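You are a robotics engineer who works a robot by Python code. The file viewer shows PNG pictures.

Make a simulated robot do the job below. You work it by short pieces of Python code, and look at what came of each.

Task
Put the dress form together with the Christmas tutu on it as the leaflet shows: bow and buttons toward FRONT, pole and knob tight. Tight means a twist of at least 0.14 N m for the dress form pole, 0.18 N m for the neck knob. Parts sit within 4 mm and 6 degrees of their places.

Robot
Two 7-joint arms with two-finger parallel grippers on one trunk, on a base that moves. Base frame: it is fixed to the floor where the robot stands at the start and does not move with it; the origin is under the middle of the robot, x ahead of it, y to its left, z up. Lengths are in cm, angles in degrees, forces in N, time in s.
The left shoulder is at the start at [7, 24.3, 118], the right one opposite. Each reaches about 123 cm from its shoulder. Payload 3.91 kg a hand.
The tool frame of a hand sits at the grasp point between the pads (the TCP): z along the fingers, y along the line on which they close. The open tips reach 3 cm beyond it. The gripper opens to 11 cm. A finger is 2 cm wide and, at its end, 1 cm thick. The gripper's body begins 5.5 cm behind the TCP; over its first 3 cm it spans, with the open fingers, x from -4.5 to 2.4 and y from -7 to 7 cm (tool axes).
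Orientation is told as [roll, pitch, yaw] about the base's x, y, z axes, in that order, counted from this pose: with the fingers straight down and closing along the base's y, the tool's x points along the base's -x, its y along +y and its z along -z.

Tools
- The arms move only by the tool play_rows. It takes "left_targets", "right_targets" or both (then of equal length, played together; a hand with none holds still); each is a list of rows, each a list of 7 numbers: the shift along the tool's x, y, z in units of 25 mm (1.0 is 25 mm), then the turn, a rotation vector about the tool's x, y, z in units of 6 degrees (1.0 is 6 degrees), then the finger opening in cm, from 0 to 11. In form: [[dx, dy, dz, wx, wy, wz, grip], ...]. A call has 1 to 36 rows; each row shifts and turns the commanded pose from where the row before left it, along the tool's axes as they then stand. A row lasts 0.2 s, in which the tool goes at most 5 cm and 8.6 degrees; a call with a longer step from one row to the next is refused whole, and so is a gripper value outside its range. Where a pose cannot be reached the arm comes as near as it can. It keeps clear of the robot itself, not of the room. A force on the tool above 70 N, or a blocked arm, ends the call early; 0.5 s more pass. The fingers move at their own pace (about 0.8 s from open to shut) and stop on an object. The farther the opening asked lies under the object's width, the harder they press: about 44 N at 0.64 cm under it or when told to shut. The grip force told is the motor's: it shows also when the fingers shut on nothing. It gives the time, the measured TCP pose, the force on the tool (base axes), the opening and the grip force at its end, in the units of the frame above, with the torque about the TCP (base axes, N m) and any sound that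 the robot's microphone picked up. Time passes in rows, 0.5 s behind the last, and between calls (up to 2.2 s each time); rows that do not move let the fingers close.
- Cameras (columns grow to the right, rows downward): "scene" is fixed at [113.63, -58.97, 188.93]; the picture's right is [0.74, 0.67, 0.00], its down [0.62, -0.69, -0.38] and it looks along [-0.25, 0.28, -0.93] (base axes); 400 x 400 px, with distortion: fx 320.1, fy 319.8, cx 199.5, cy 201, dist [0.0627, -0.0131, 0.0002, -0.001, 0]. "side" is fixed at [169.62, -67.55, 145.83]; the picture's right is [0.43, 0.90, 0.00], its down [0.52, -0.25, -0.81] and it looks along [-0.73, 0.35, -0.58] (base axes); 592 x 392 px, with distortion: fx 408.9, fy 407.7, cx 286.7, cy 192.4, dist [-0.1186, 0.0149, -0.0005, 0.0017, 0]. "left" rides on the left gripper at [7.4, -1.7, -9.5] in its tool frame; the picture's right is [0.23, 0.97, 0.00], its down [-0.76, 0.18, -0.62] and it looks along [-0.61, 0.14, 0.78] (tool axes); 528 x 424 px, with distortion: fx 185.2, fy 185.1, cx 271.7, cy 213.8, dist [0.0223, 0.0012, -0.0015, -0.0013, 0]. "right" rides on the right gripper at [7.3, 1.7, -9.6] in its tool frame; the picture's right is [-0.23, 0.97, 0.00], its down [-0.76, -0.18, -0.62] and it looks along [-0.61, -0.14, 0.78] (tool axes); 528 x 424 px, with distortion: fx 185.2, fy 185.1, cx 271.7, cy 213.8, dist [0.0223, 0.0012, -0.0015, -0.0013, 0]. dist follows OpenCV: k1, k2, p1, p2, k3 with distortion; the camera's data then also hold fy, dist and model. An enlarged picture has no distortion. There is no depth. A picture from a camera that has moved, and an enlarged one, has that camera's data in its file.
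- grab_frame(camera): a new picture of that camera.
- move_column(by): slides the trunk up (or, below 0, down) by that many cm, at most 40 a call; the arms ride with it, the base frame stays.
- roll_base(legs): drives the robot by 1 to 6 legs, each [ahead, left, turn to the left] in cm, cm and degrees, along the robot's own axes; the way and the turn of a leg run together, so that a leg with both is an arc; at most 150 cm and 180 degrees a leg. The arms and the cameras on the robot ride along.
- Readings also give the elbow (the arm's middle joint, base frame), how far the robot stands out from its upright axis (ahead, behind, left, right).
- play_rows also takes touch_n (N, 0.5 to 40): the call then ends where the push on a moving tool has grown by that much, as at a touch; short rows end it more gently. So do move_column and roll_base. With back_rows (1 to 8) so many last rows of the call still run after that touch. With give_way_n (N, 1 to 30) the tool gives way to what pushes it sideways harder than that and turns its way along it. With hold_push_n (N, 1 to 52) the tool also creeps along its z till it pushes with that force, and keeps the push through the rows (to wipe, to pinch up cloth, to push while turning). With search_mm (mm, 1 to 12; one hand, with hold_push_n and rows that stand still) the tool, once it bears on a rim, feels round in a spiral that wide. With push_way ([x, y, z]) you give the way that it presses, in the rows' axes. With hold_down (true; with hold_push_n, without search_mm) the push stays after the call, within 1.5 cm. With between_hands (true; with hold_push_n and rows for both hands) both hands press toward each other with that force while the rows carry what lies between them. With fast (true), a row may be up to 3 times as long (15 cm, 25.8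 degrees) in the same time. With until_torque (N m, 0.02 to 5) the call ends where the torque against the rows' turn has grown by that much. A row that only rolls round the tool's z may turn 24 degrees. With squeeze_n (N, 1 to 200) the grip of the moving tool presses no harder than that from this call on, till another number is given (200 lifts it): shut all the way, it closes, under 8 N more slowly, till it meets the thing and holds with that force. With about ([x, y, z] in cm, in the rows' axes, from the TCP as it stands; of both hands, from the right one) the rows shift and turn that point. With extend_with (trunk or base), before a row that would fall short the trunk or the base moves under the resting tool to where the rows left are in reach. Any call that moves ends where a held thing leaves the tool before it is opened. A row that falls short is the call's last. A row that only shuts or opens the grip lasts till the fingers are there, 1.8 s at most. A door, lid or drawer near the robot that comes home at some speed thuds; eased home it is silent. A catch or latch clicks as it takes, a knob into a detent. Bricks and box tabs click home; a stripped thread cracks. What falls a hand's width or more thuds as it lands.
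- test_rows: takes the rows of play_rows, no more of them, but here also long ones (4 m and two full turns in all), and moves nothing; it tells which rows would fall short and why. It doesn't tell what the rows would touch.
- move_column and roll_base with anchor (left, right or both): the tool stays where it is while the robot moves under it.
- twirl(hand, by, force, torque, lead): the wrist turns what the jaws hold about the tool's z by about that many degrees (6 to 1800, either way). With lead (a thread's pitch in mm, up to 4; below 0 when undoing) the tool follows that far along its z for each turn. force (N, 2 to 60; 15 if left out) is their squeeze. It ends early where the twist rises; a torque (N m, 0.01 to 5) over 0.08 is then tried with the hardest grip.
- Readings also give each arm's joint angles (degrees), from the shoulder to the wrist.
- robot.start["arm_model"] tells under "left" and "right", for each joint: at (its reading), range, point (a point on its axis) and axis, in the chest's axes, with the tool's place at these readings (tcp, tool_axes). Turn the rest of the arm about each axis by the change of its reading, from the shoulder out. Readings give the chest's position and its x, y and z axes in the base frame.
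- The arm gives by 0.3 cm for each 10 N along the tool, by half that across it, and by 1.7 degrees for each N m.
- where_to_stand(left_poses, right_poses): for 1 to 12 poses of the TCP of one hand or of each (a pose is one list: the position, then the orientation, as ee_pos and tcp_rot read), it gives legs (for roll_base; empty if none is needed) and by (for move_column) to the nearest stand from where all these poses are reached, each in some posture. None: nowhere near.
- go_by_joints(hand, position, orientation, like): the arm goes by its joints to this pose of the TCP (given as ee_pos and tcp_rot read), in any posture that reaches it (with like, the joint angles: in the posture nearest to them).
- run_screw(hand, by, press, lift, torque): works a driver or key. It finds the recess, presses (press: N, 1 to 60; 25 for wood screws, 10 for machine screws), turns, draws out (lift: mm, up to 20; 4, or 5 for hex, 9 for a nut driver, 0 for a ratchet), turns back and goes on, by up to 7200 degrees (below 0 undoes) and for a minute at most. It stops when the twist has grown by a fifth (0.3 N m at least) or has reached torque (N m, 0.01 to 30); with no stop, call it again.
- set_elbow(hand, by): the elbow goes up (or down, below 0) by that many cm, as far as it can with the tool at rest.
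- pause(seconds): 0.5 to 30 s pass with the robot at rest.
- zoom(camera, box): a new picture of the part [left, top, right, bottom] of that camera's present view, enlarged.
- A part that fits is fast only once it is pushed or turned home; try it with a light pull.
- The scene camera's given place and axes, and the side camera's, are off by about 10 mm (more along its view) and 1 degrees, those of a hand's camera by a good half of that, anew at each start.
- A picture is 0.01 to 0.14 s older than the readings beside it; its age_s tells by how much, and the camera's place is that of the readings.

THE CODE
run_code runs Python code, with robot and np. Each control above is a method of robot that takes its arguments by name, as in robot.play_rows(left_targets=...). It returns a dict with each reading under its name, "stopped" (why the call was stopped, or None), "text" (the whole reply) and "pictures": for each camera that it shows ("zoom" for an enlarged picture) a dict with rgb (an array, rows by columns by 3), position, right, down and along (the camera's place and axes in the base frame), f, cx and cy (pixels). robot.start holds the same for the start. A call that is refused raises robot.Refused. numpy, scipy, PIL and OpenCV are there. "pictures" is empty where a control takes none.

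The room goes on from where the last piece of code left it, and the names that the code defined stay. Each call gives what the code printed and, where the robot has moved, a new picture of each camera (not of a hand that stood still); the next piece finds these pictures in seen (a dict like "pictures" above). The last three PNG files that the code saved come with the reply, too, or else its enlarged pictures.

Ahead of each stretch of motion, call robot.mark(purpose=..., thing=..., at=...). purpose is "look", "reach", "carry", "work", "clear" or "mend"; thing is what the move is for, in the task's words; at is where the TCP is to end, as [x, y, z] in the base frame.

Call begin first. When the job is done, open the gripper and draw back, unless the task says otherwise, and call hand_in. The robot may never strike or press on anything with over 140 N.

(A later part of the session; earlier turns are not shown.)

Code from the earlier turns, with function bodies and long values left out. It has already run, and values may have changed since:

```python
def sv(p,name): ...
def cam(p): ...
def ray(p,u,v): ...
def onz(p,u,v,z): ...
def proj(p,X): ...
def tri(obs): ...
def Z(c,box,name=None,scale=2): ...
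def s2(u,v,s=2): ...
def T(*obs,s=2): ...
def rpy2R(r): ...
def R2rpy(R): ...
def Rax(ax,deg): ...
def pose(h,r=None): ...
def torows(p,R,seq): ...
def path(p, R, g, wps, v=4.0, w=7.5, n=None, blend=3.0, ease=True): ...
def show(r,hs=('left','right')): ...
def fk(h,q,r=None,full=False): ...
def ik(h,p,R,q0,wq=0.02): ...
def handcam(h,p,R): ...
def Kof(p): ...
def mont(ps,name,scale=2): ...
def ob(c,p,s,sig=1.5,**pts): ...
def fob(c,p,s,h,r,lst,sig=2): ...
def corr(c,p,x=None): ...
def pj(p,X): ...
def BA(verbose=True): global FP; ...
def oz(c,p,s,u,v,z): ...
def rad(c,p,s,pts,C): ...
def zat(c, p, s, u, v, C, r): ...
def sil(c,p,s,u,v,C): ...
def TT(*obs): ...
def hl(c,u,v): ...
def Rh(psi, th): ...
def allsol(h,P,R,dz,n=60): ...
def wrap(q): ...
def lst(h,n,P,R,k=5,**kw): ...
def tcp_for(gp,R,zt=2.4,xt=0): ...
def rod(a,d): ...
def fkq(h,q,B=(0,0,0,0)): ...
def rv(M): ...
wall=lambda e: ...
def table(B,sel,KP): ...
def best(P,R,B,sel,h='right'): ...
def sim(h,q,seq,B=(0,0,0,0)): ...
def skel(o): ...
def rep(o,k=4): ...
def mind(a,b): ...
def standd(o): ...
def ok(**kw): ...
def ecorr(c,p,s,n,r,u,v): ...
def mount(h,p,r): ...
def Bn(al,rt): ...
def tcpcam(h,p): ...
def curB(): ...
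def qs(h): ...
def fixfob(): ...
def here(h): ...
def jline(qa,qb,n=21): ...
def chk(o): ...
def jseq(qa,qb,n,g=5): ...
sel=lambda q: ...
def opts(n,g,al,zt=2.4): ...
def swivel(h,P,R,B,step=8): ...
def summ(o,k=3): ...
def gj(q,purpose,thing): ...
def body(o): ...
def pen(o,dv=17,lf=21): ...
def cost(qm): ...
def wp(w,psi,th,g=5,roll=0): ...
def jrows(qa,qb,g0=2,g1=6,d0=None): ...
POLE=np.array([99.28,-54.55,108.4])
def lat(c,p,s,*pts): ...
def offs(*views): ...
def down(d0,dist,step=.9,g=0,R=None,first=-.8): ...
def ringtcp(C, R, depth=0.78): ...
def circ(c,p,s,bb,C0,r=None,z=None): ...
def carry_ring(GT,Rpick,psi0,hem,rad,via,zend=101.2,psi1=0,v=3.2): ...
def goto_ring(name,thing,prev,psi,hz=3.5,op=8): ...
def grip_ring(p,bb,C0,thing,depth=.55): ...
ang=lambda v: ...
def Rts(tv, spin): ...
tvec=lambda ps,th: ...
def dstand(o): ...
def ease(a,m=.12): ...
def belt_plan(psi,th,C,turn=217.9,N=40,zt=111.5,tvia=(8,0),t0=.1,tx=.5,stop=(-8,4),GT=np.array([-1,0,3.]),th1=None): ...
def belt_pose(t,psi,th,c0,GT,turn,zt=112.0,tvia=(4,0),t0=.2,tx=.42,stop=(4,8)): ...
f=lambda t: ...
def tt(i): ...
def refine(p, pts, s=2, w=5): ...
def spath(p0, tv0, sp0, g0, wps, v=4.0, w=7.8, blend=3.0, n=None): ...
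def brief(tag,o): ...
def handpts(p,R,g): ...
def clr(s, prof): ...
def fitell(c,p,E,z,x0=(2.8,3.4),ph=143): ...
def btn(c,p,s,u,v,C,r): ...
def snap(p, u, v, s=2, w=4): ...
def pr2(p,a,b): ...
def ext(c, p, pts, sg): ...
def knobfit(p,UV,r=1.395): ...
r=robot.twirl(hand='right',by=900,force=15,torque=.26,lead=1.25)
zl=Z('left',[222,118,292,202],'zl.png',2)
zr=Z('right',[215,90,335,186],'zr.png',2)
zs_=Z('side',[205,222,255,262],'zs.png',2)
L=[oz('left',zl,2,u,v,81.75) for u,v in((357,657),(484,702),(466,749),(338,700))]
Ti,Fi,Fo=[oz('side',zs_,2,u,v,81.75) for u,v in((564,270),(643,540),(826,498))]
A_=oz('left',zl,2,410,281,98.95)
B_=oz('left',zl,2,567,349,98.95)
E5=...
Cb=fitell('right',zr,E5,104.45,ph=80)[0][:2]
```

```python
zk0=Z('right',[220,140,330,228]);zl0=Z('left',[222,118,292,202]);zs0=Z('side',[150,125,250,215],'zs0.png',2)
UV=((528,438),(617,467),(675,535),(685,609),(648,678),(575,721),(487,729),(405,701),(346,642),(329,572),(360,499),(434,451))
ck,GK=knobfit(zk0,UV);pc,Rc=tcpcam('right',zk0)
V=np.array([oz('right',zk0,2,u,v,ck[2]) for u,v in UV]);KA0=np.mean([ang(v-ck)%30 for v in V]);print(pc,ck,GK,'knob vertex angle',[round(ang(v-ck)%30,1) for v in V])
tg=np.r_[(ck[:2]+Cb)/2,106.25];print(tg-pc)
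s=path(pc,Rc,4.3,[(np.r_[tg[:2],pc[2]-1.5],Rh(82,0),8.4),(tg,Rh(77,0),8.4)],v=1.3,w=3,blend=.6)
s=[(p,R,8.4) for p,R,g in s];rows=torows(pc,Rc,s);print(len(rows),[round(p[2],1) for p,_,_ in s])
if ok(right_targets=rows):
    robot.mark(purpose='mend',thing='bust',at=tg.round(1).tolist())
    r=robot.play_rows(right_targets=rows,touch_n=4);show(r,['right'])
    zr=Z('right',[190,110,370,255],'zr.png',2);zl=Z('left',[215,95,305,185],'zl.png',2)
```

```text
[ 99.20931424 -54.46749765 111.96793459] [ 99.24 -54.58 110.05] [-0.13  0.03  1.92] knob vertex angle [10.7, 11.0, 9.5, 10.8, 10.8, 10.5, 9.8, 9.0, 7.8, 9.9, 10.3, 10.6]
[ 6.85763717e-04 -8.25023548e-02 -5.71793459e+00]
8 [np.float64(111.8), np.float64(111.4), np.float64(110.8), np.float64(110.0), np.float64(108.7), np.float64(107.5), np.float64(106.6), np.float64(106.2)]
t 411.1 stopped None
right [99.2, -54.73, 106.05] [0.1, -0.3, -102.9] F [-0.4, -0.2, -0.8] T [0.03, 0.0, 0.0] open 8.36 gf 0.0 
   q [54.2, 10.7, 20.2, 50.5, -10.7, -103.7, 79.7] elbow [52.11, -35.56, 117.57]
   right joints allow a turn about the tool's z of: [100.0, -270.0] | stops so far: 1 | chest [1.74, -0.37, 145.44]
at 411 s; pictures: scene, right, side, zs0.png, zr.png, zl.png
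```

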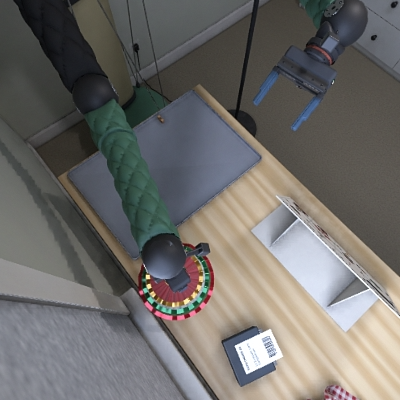

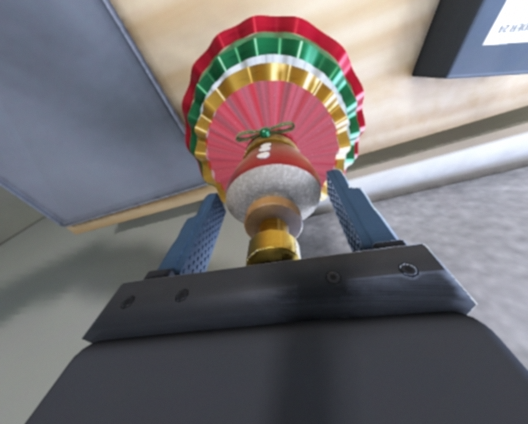

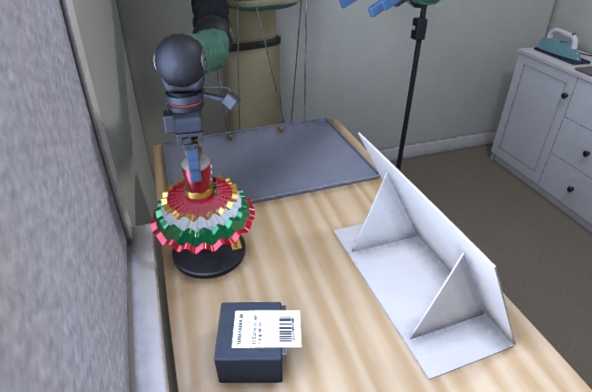

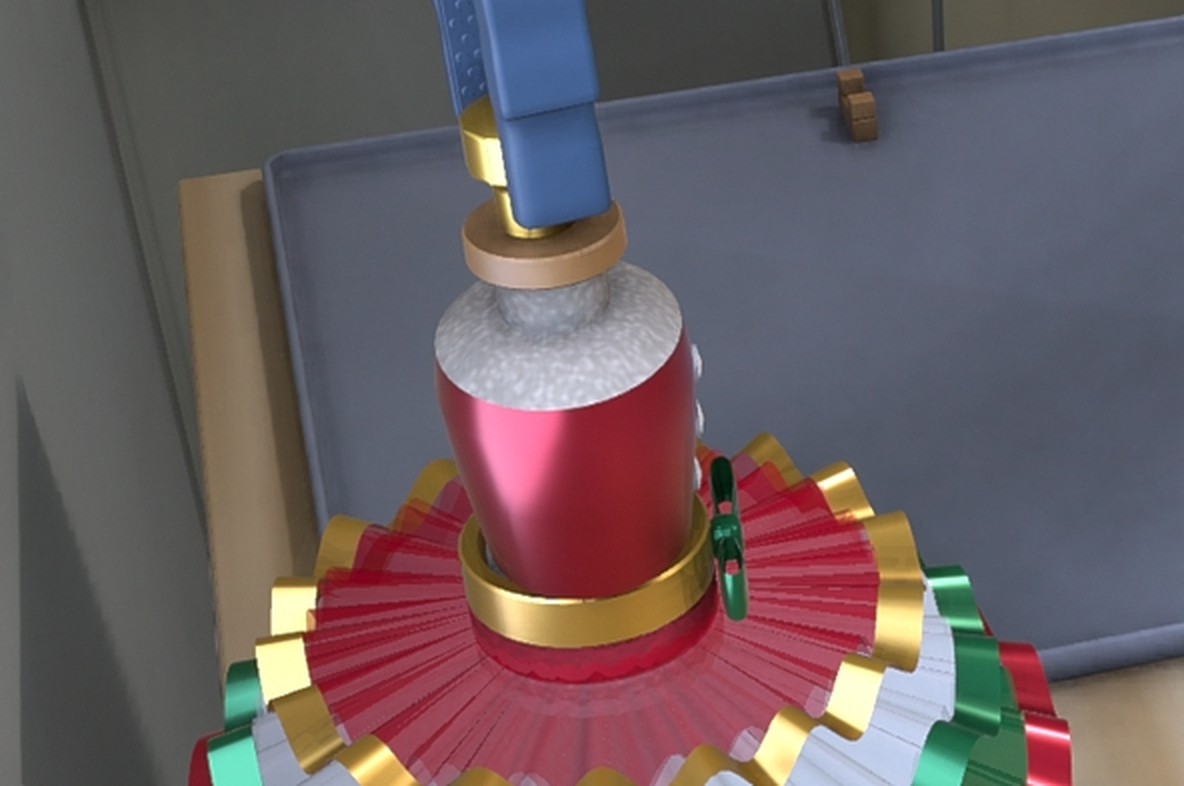

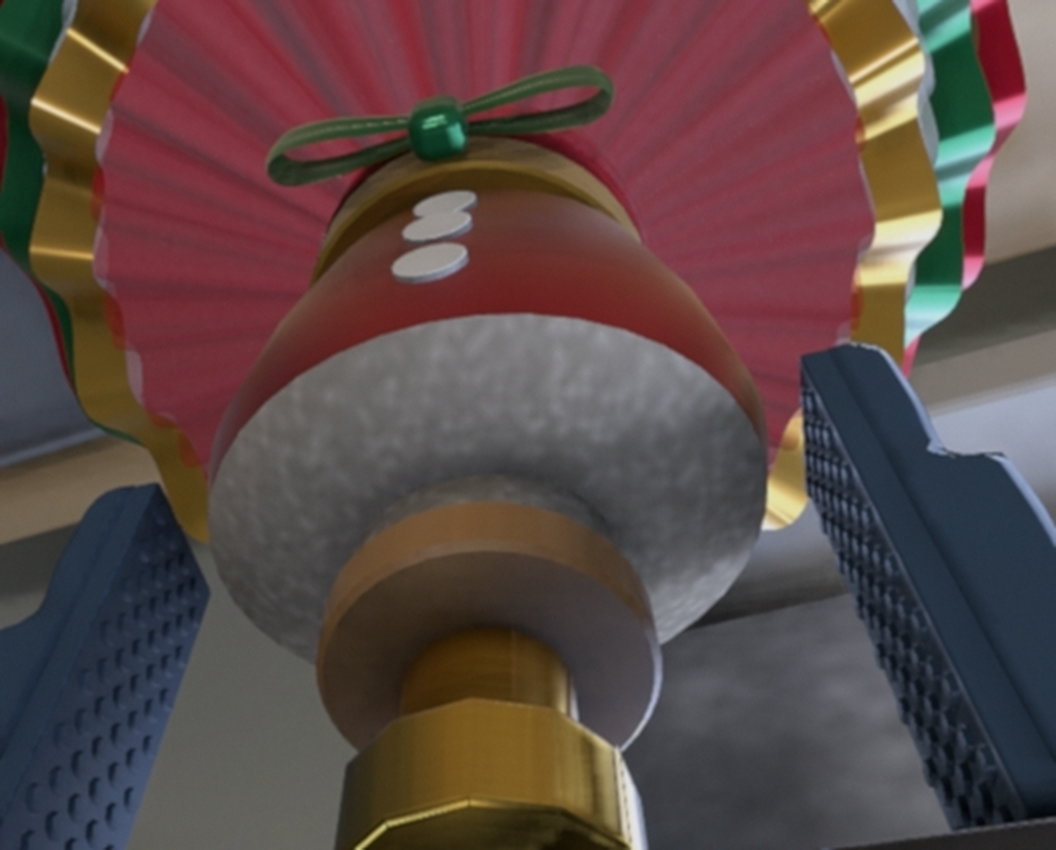

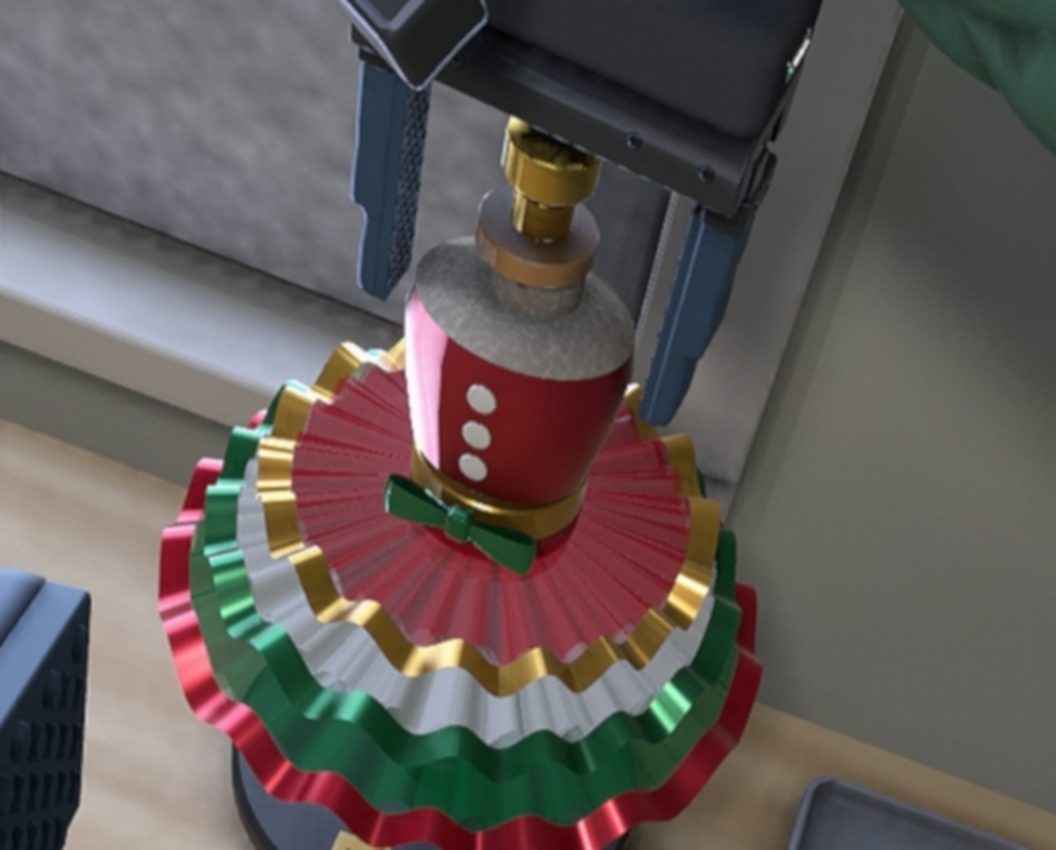

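```python
zrA=zr
r=robot.play_rows(right_targets=[[0]*7],squeeze_n=18);show(r,['right'])
rows=[[0,0,0,0,0,-w/6,0] for w in (0,0,0,0,.5,1,1.1,1.1,1,.5,0,0)]
r=robot.play_rows(right_targets=rows,hold_push_n=7,until_torque=.16);show(r,['right'])
zr=Z('right',[190,110,370,255],'zr.png',2);zl=Z('left',[222,118,292,202],'zl.png',2);zs_=Z('side',[150,125,250,215],'zs.png',2)
```

```text
t 412.2 stopped None
right [99.14, -54.71, 106.1] [-0.1, -0.1, -102.9] F [2.8, 0.5, 0.8] T [0.0, -0.07, -0.01] open 7.29 gf 15.3 
   q [54.4, 10.8, 20.3, 50.2, -10.6, -103.7, 79.7] elbow [51.94, -35.95, 117.3]
   right joints allow a turn about the tool's z of: [100.0, -270.0] | stops so far: 1 | chest [1.74, -0.37, 145.44]
t 413.9 stopped stopped in row 7 (right hand): the torque grew by the amount asked; the commanded pose is now the measured one
right [99.13, -54.72, 106.1] [0.2, 0.1, -102.3] F [3.9, -0.4, 1.6] T [0.0, -0.07, 0.13] open 7.29 gf 15.1 
   q [54.3, 10.8, 20.4, 50.5, -10.3, -103.7, 79.2] elbow [51.96, -35.82, 117.5]
   right joints allow a turn about the tool's z of: [100.0, -270.0] | stops so far: 1 | stopped in row 7 (right hand): the torque grew by the amount asked; the commanded pose is now the measured one | chest [1.79, -0.38, 145.43]
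at 414 s; pictures: scene, right, side, zr.png, zl.png, zs.png
```

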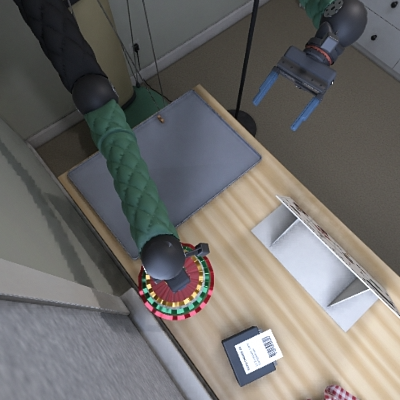

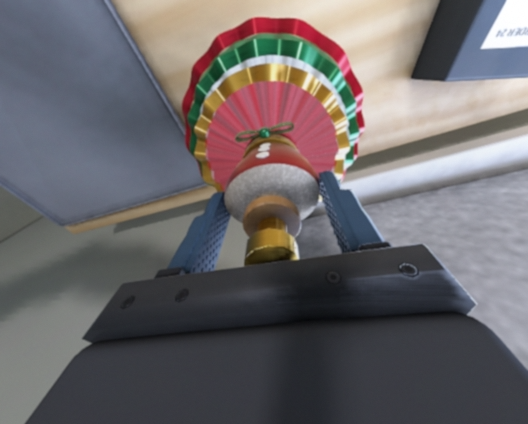

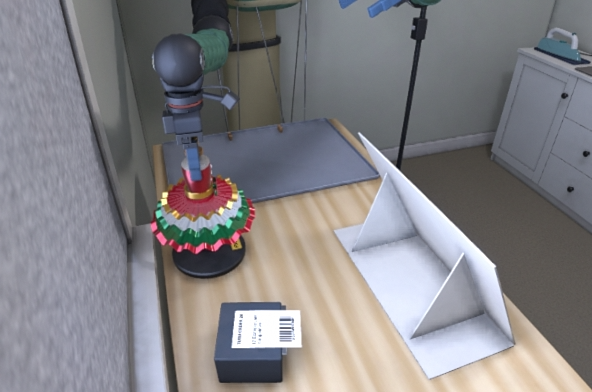

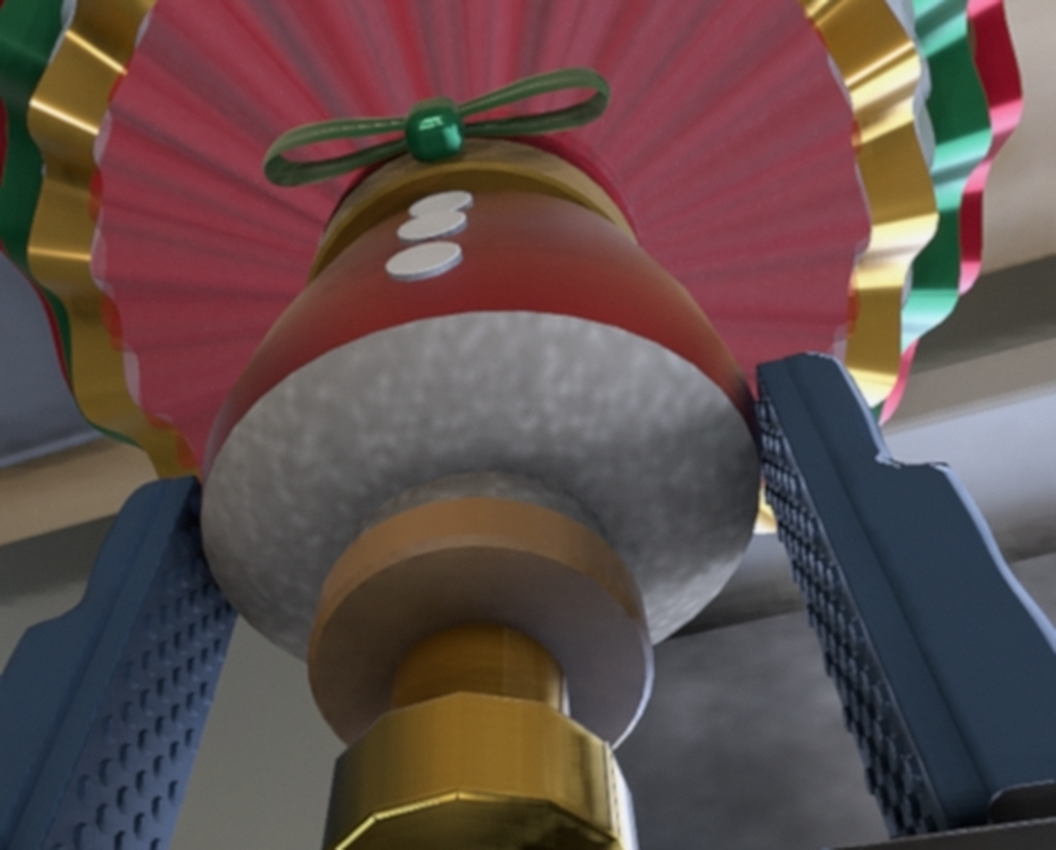

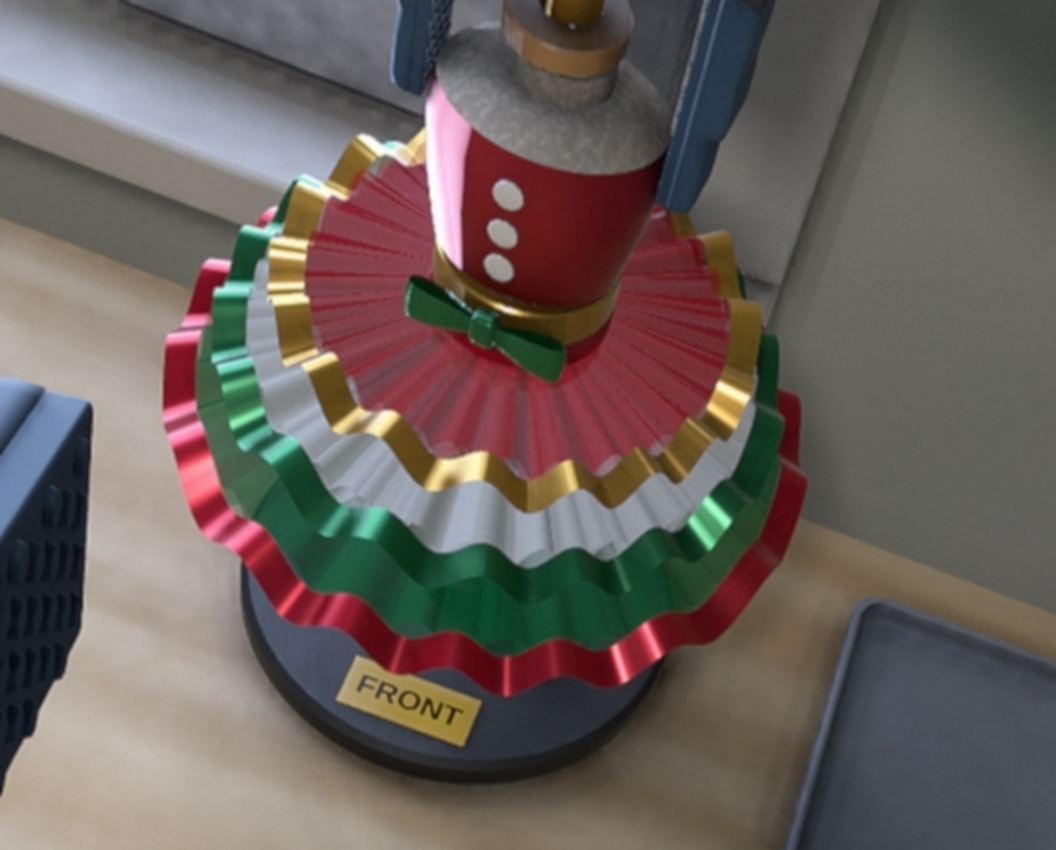

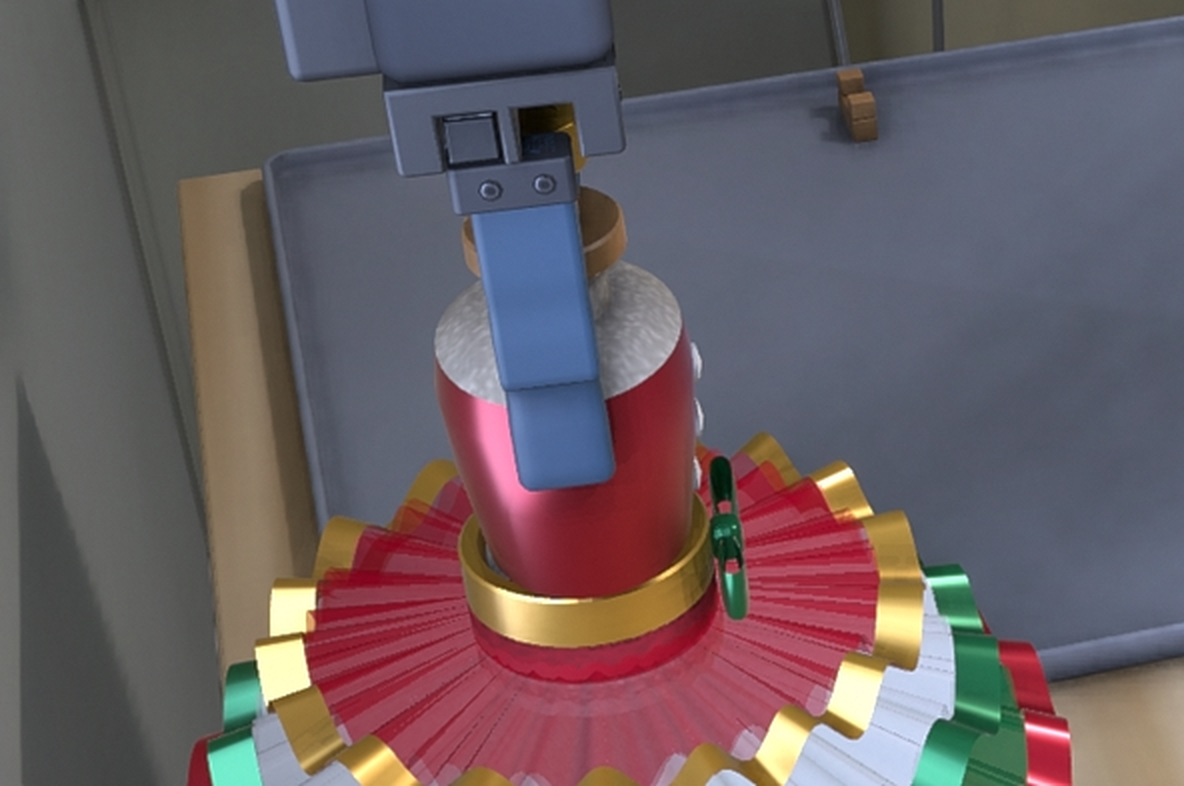

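```python
rows=[[0,0,0,0,0,-w/6,0] for w in (.3,.5,.6,.6,.6,.6,.6,.6,.4,.2)]
r=robot.play_rows(right_targets=rows,until_torque=.24);show(r,['right'])
zr=Z('right',[190,110,370,255],'zr.png',2);zl=Z('left',[222,118,292,202],'zl.png',2);zs_=Z('side',[150,125,250,215],'zs.png',2)
```

```text
t 415.2 stopped stopped in row 4 (right hand): the torque grew by the amount asked; the commanded pose is now the measured one
right [99.12, -54.73, 106.1] [0.3, 0.3, -101.8] F [5.3, -0.6, -0.9] T [-0.02, -0.05, 0.06] open 7.29 gf 15.5 
   q [54.2, 10.8, 20.4, 50.6, -10.1, -103.8, 78.5] elbow [51.99, -35.54, 117.73]
   right joints allow a turn about the tool's z of: [100.0, -270.0] | stops so far: 1 | stopped in row 4 (right hand): the torque grew by the amount asked; the commanded pose is now the measured one | chest [1.85, -0.34, 145.57]
at 415 s; pictures: scene, side, zr.png, zl.png, zs.png
```

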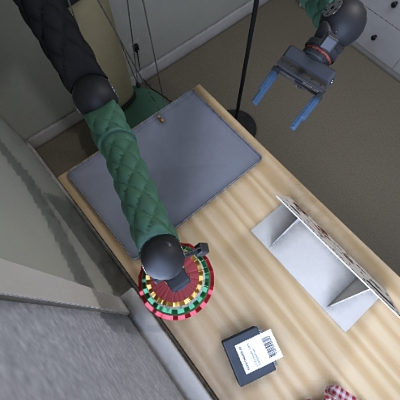

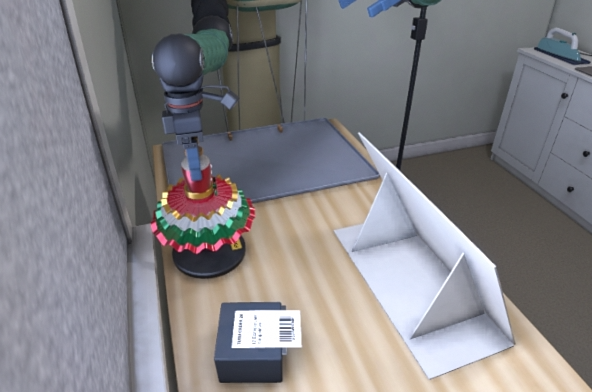

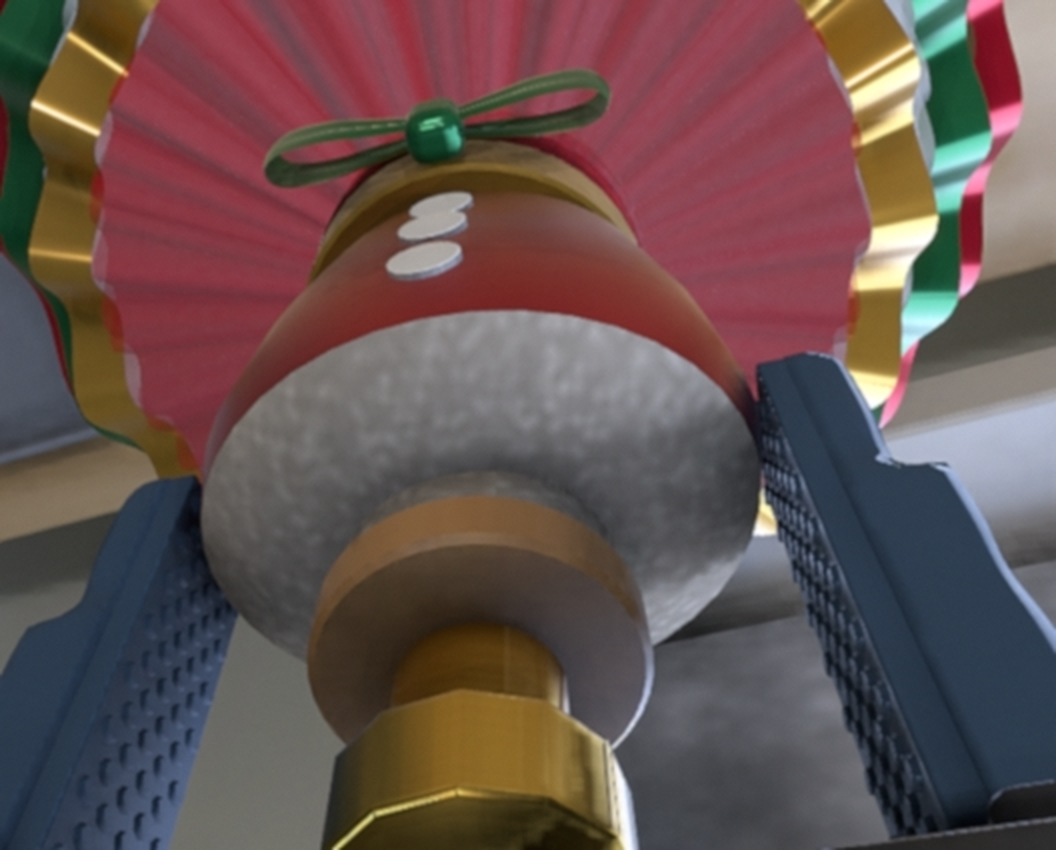

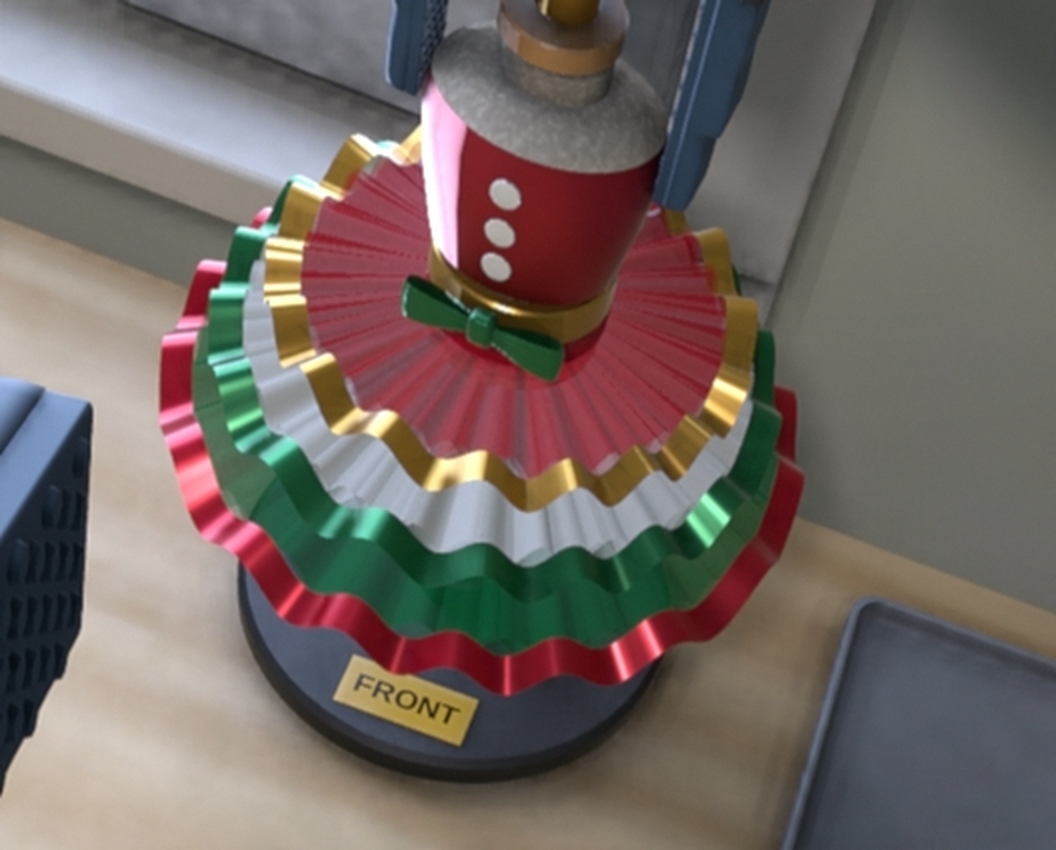

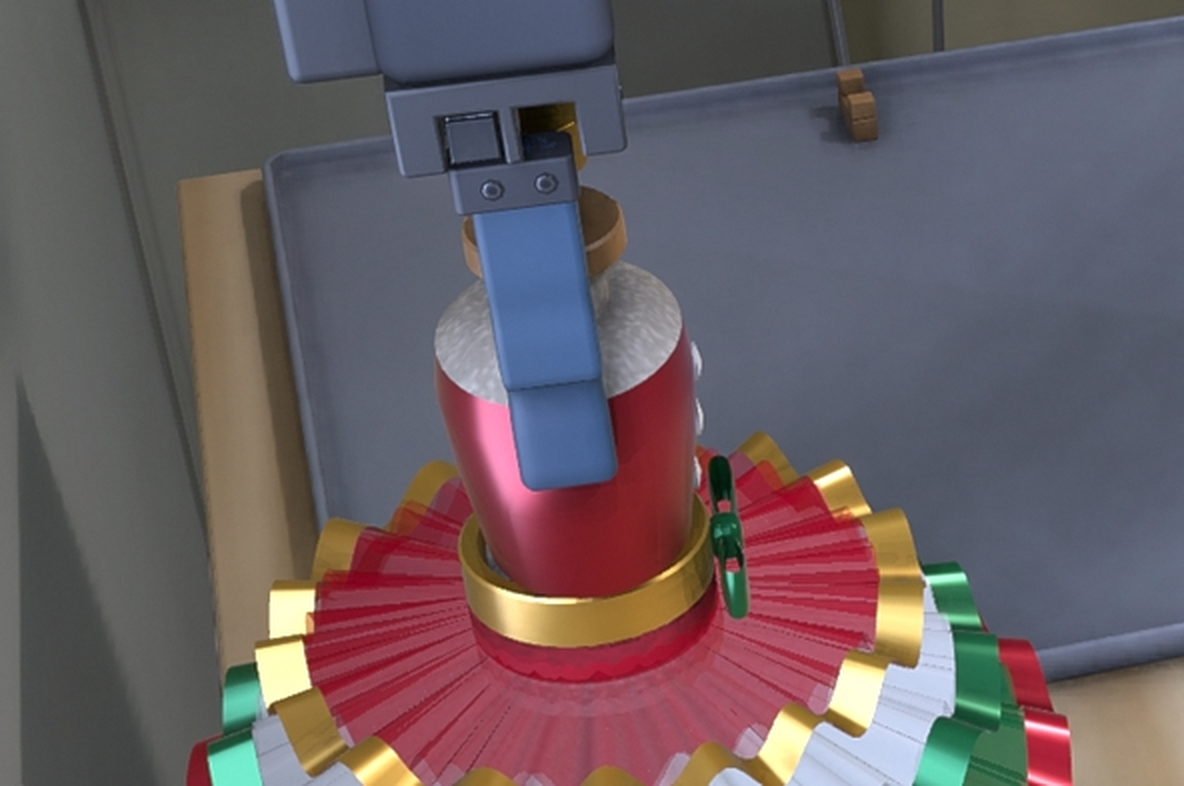

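```python
pr,Rr=pose('right')
seq=[(pr+[.08*min(1,k),0,0],Rax([0,0,1],k)@Rr,0) for k in (.3,.8,1.4,2.0,2.6,3.1,3.5,3.7)]
r=robot.play_rows(right_targets=torows(pr,Rr,seq),until_torque=.38);show(r,['right'])
zr=Z('right',[190,110,370,255],'zr.png',2);zl=Z('left',[222,118,292,202],'zl.png',2);zs_=Z('side',[150,125,250,215],'zs.png',2)
```

```text
t 417.6 stopped None
right [99.11, -54.74, 106.09] [0.3, 0.4, -98.9] F [5.4, -0.7, 1.0] T [-0.03, -0.01, -0.28] open 7.29 gf 15.0 
   q [54.1, 11.0, 20.0, 50.6, -9.5, -103.8, 75.9] elbow [51.81, -35.93, 117.69]
   right joints allow a turn about the tool's z of: [110.0, -270.0] | stops so far: 1 | chest [1.82, -0.33, 145.57]
at 418 s; pictures: scene, side, zr.png, zl.png, zs.png
```

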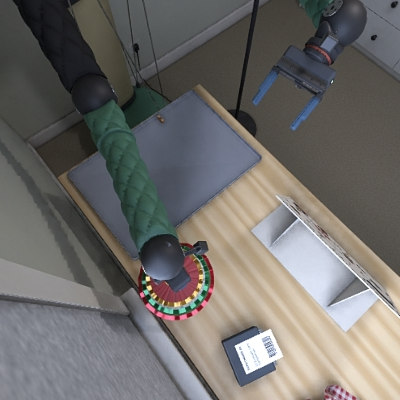

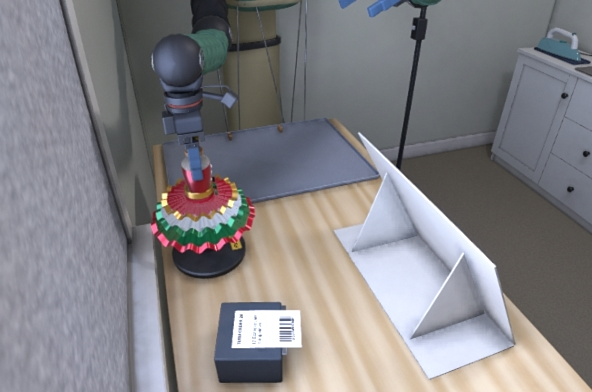

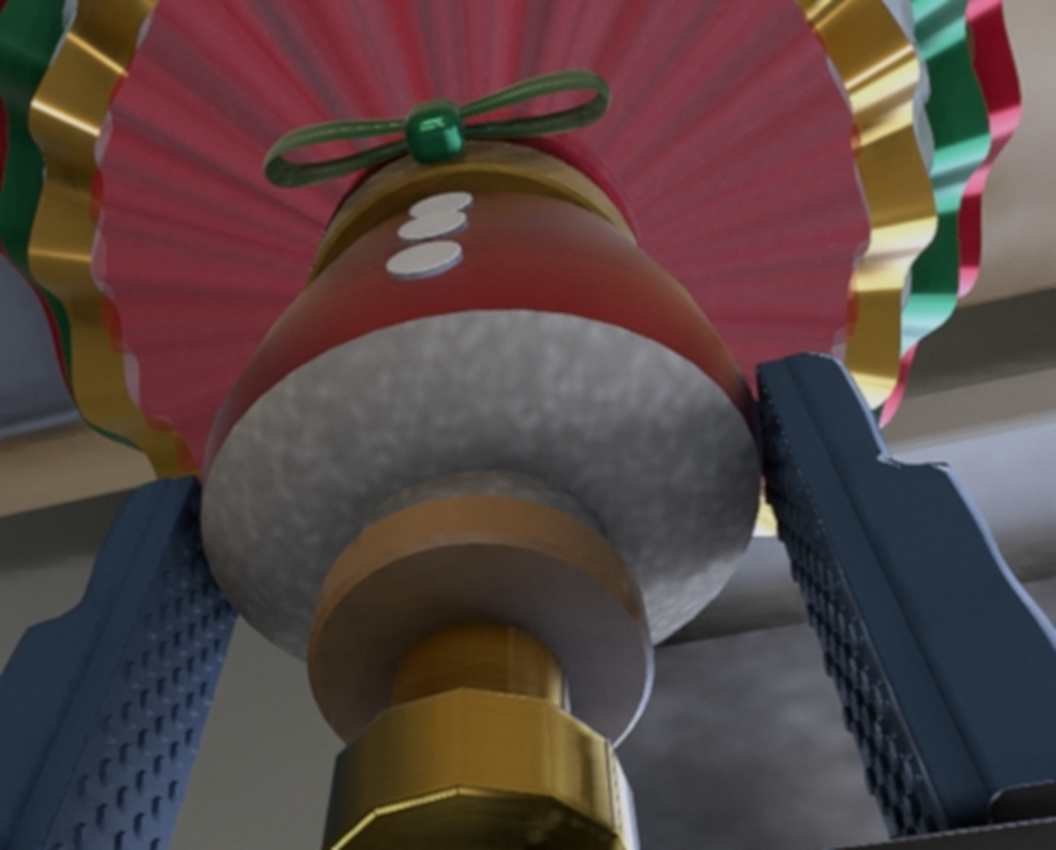

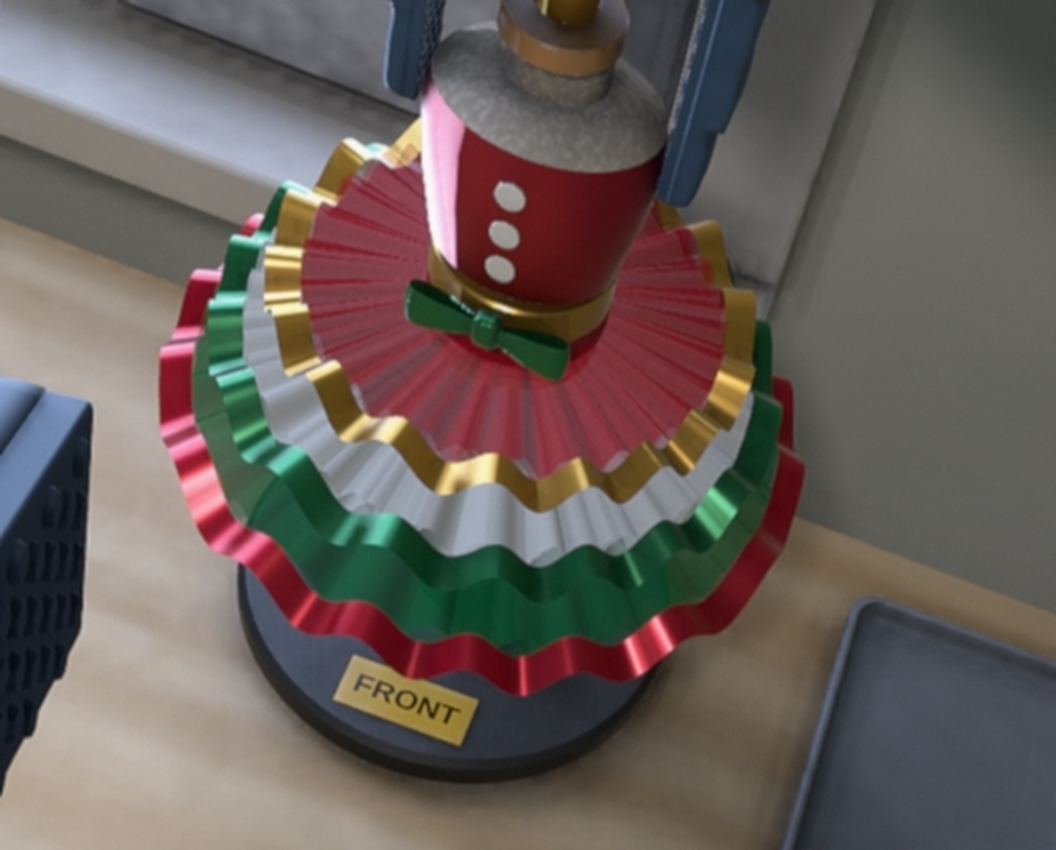

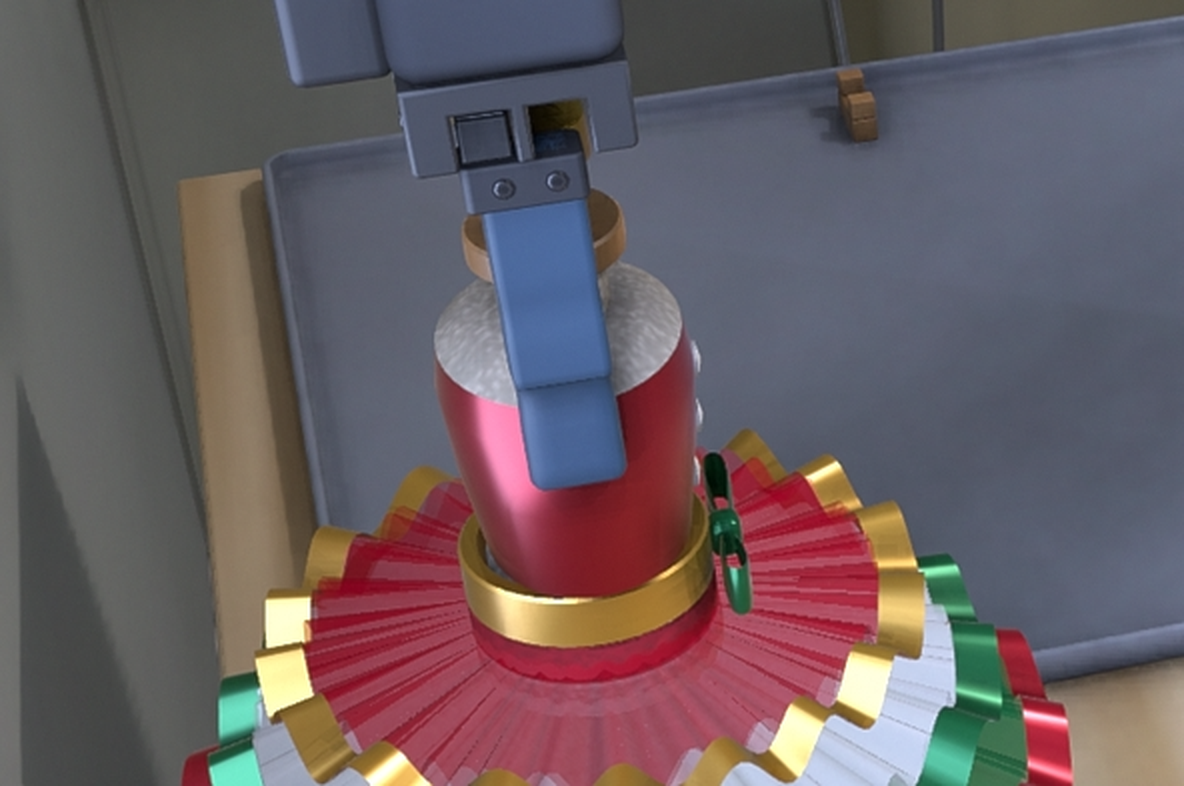

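```python
pr,Rr=here('right');tg=np.array([pr[0]+.05,pr[1]+.08,111.75])
s=path(pr,Rr,8.4,[(np.r_[tg[:2],108.8],Rh(85,0),7.6),(tg,Rh(89.3,0),4.0)],v=1.5,w=4,blend=.6);rows=torows(pr,Rr,s);print([(round(p[2]-3,1),round(g,1)) for p,_,g in s])
robot.mark(purpose='mend',thing='neck knob',at=tg.round(1).tolist())
robot.play_rows(right_targets=[[0,0,0,0,0,0,8.4]])
r=robot.play_rows(right_targets=rows);show(r,['right'])
zk1=Z('right',[220,140,330,228],'zk1.png',2);zr=Z('right',[215,90,335,186],'zr.png',2);zl=Z('left',[222,118,292,202],'zl.png',2)
```

```text
[(np.float64(103.4), 8.3), (np.float64(104.5), 8.0), (np.float64(105.9), 7.5), (np.float64(107.3), 5.7), (np.float64(108.4), 4.4), (np.float64(108.8), 4.0)]
t 420.8 stopped None
right [99.24, -54.55, 111.79] [0.1, -0.2, -90.0] F [0.1, 0.2, 0.0] T [0.01, -0.01, -0.02] open 5.22 gf 0.1 
   q [56.0, 11.8, 17.6, 53.3, -8.6, -108.6, 67.5] elbow [52.8, -36.41, 119.0]
   right joints allow a turn about the tool's z of: [120.0, -260.0] | stops so far: 1 | chest [1.88, -0.19, 145.51]
at 421 s; pictures: scene, right, side, zk1.png, zr.png, zl.png
```

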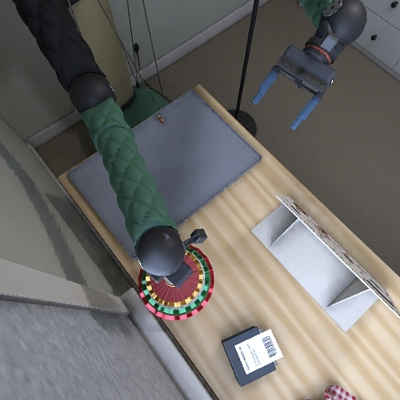

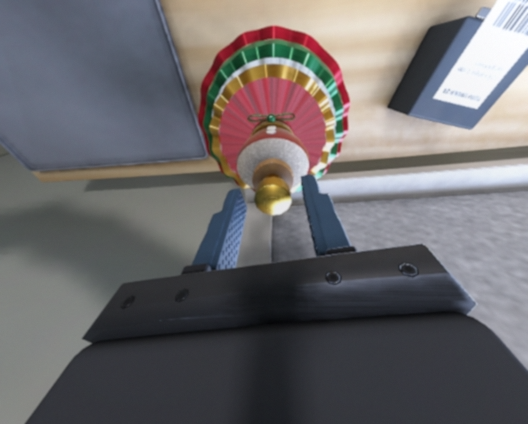

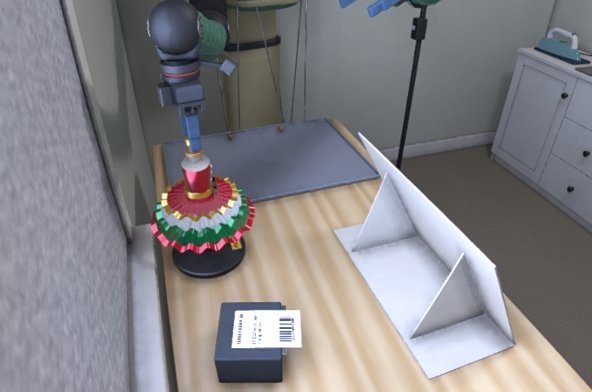

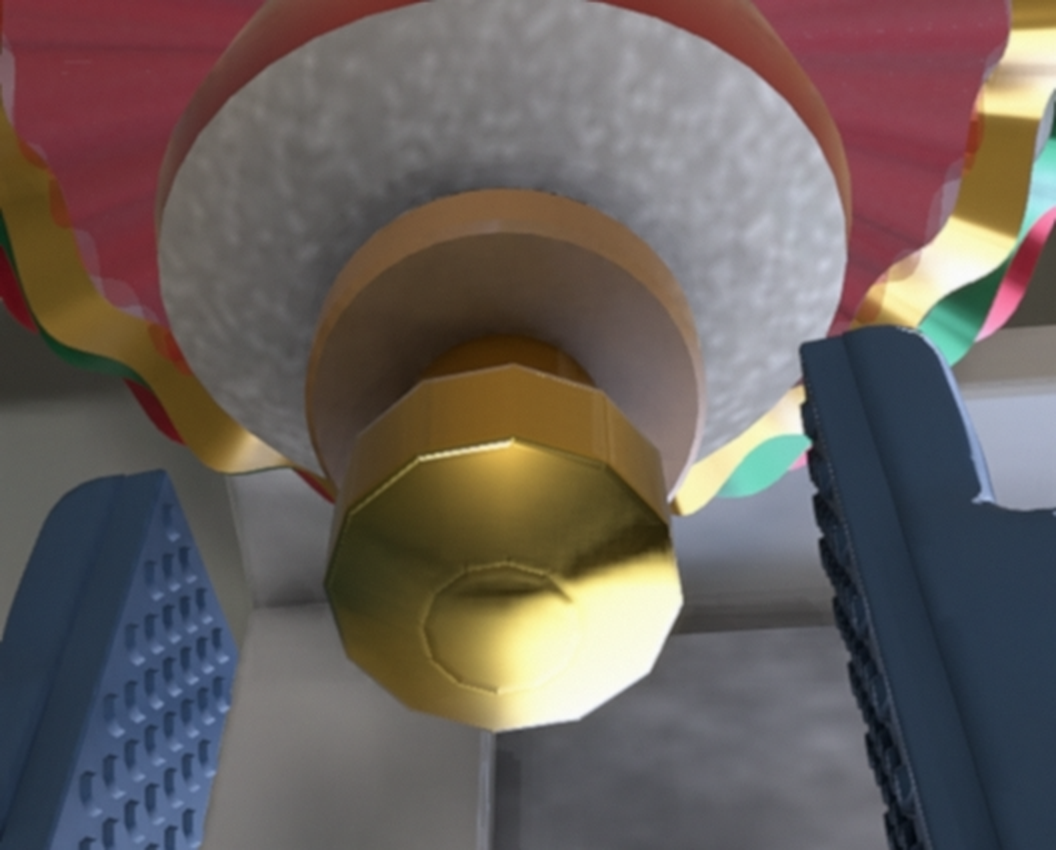

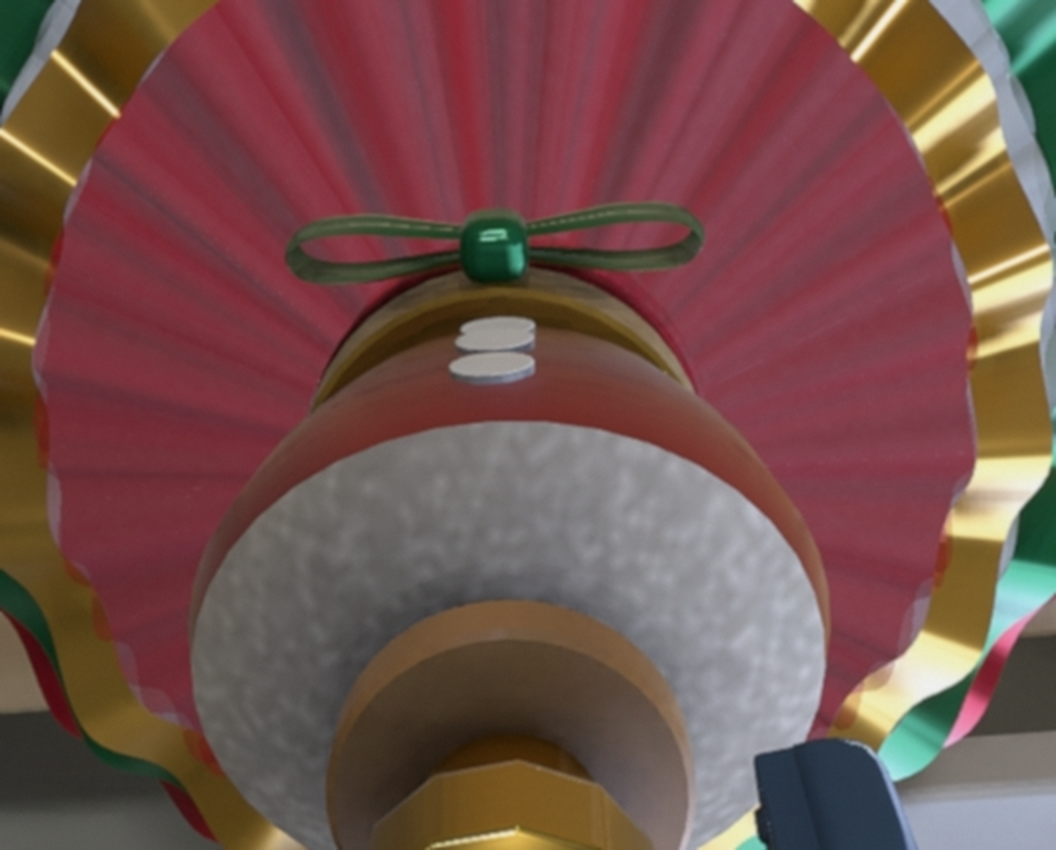

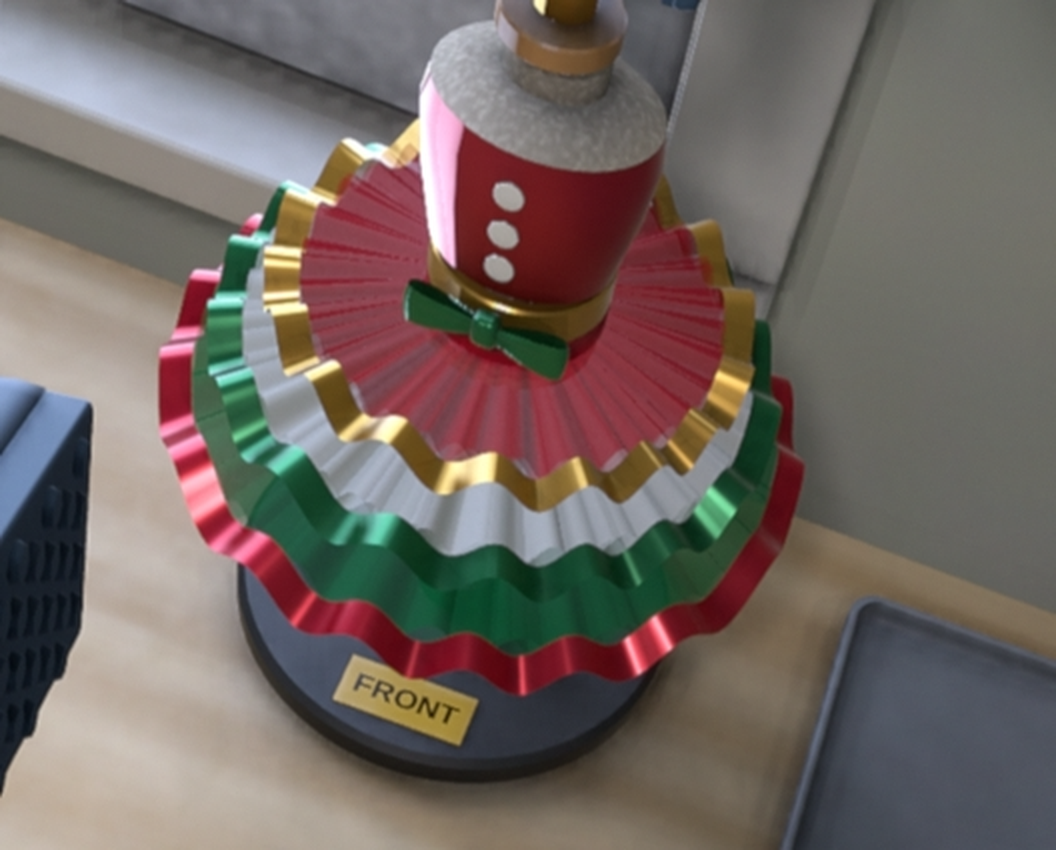

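```python
robot.mark(purpose='work',thing='neck knob',at=[99.2,-54.6,111.8])
r=robot.play_rows(right_targets=[[0]*7],squeeze_n=40);show(r,['right'])
rows=[[0,0,0,0,0,.25/6,0]]*10
r=robot.play_rows(right_targets=rows,until_torque=.22);show(r,['right'])
zr=Z('right',[215,90,335,186],'zr.png',2)
```

```text
t 421.9 stopped None
right [99.2, -54.69, 111.8] [0.0, 0.0, -89.9] F [1.9, 0.6, 1.5] T [-0.01, -0.07, -0.03] open 2.64 gf 43.4 
   q [56.1, 11.9, 17.7, 53.0, -8.6, -108.7, 67.5] elbow [52.96, -36.29, 119.17]
   right joints allow a turn about the tool's z of: [120.0, -260.0] | stops so far: 1 | chest [1.89, -0.16, 145.51]
t 423.4 stopped stopped in row 4 (right hand): the torque grew by the amount asked; the commanded pose is now the measured one
right [99.19, -54.67, 111.8] [-0.1, 0.1, -90.3] F [2.9, -0.5, 1.4] T [-0.04, -0.08, -0.01] open 2.64 gf 44.1 
   q [56.1, 11.8, 17.7, 53.1, -8.6, -108.8, 67.7] elbow [52.64, -36.52, 119.08]
   right joints allow a turn about the tool's z of: [120.0, -260.0] | stops so far: 1 | stopped in row 4 (right hand): the torque grew by the amount asked; the commanded pose is now the measured one | chest [1.82, -0.22, 145.5]
at 423 s; pictures: scene, right, side, zr.png
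```

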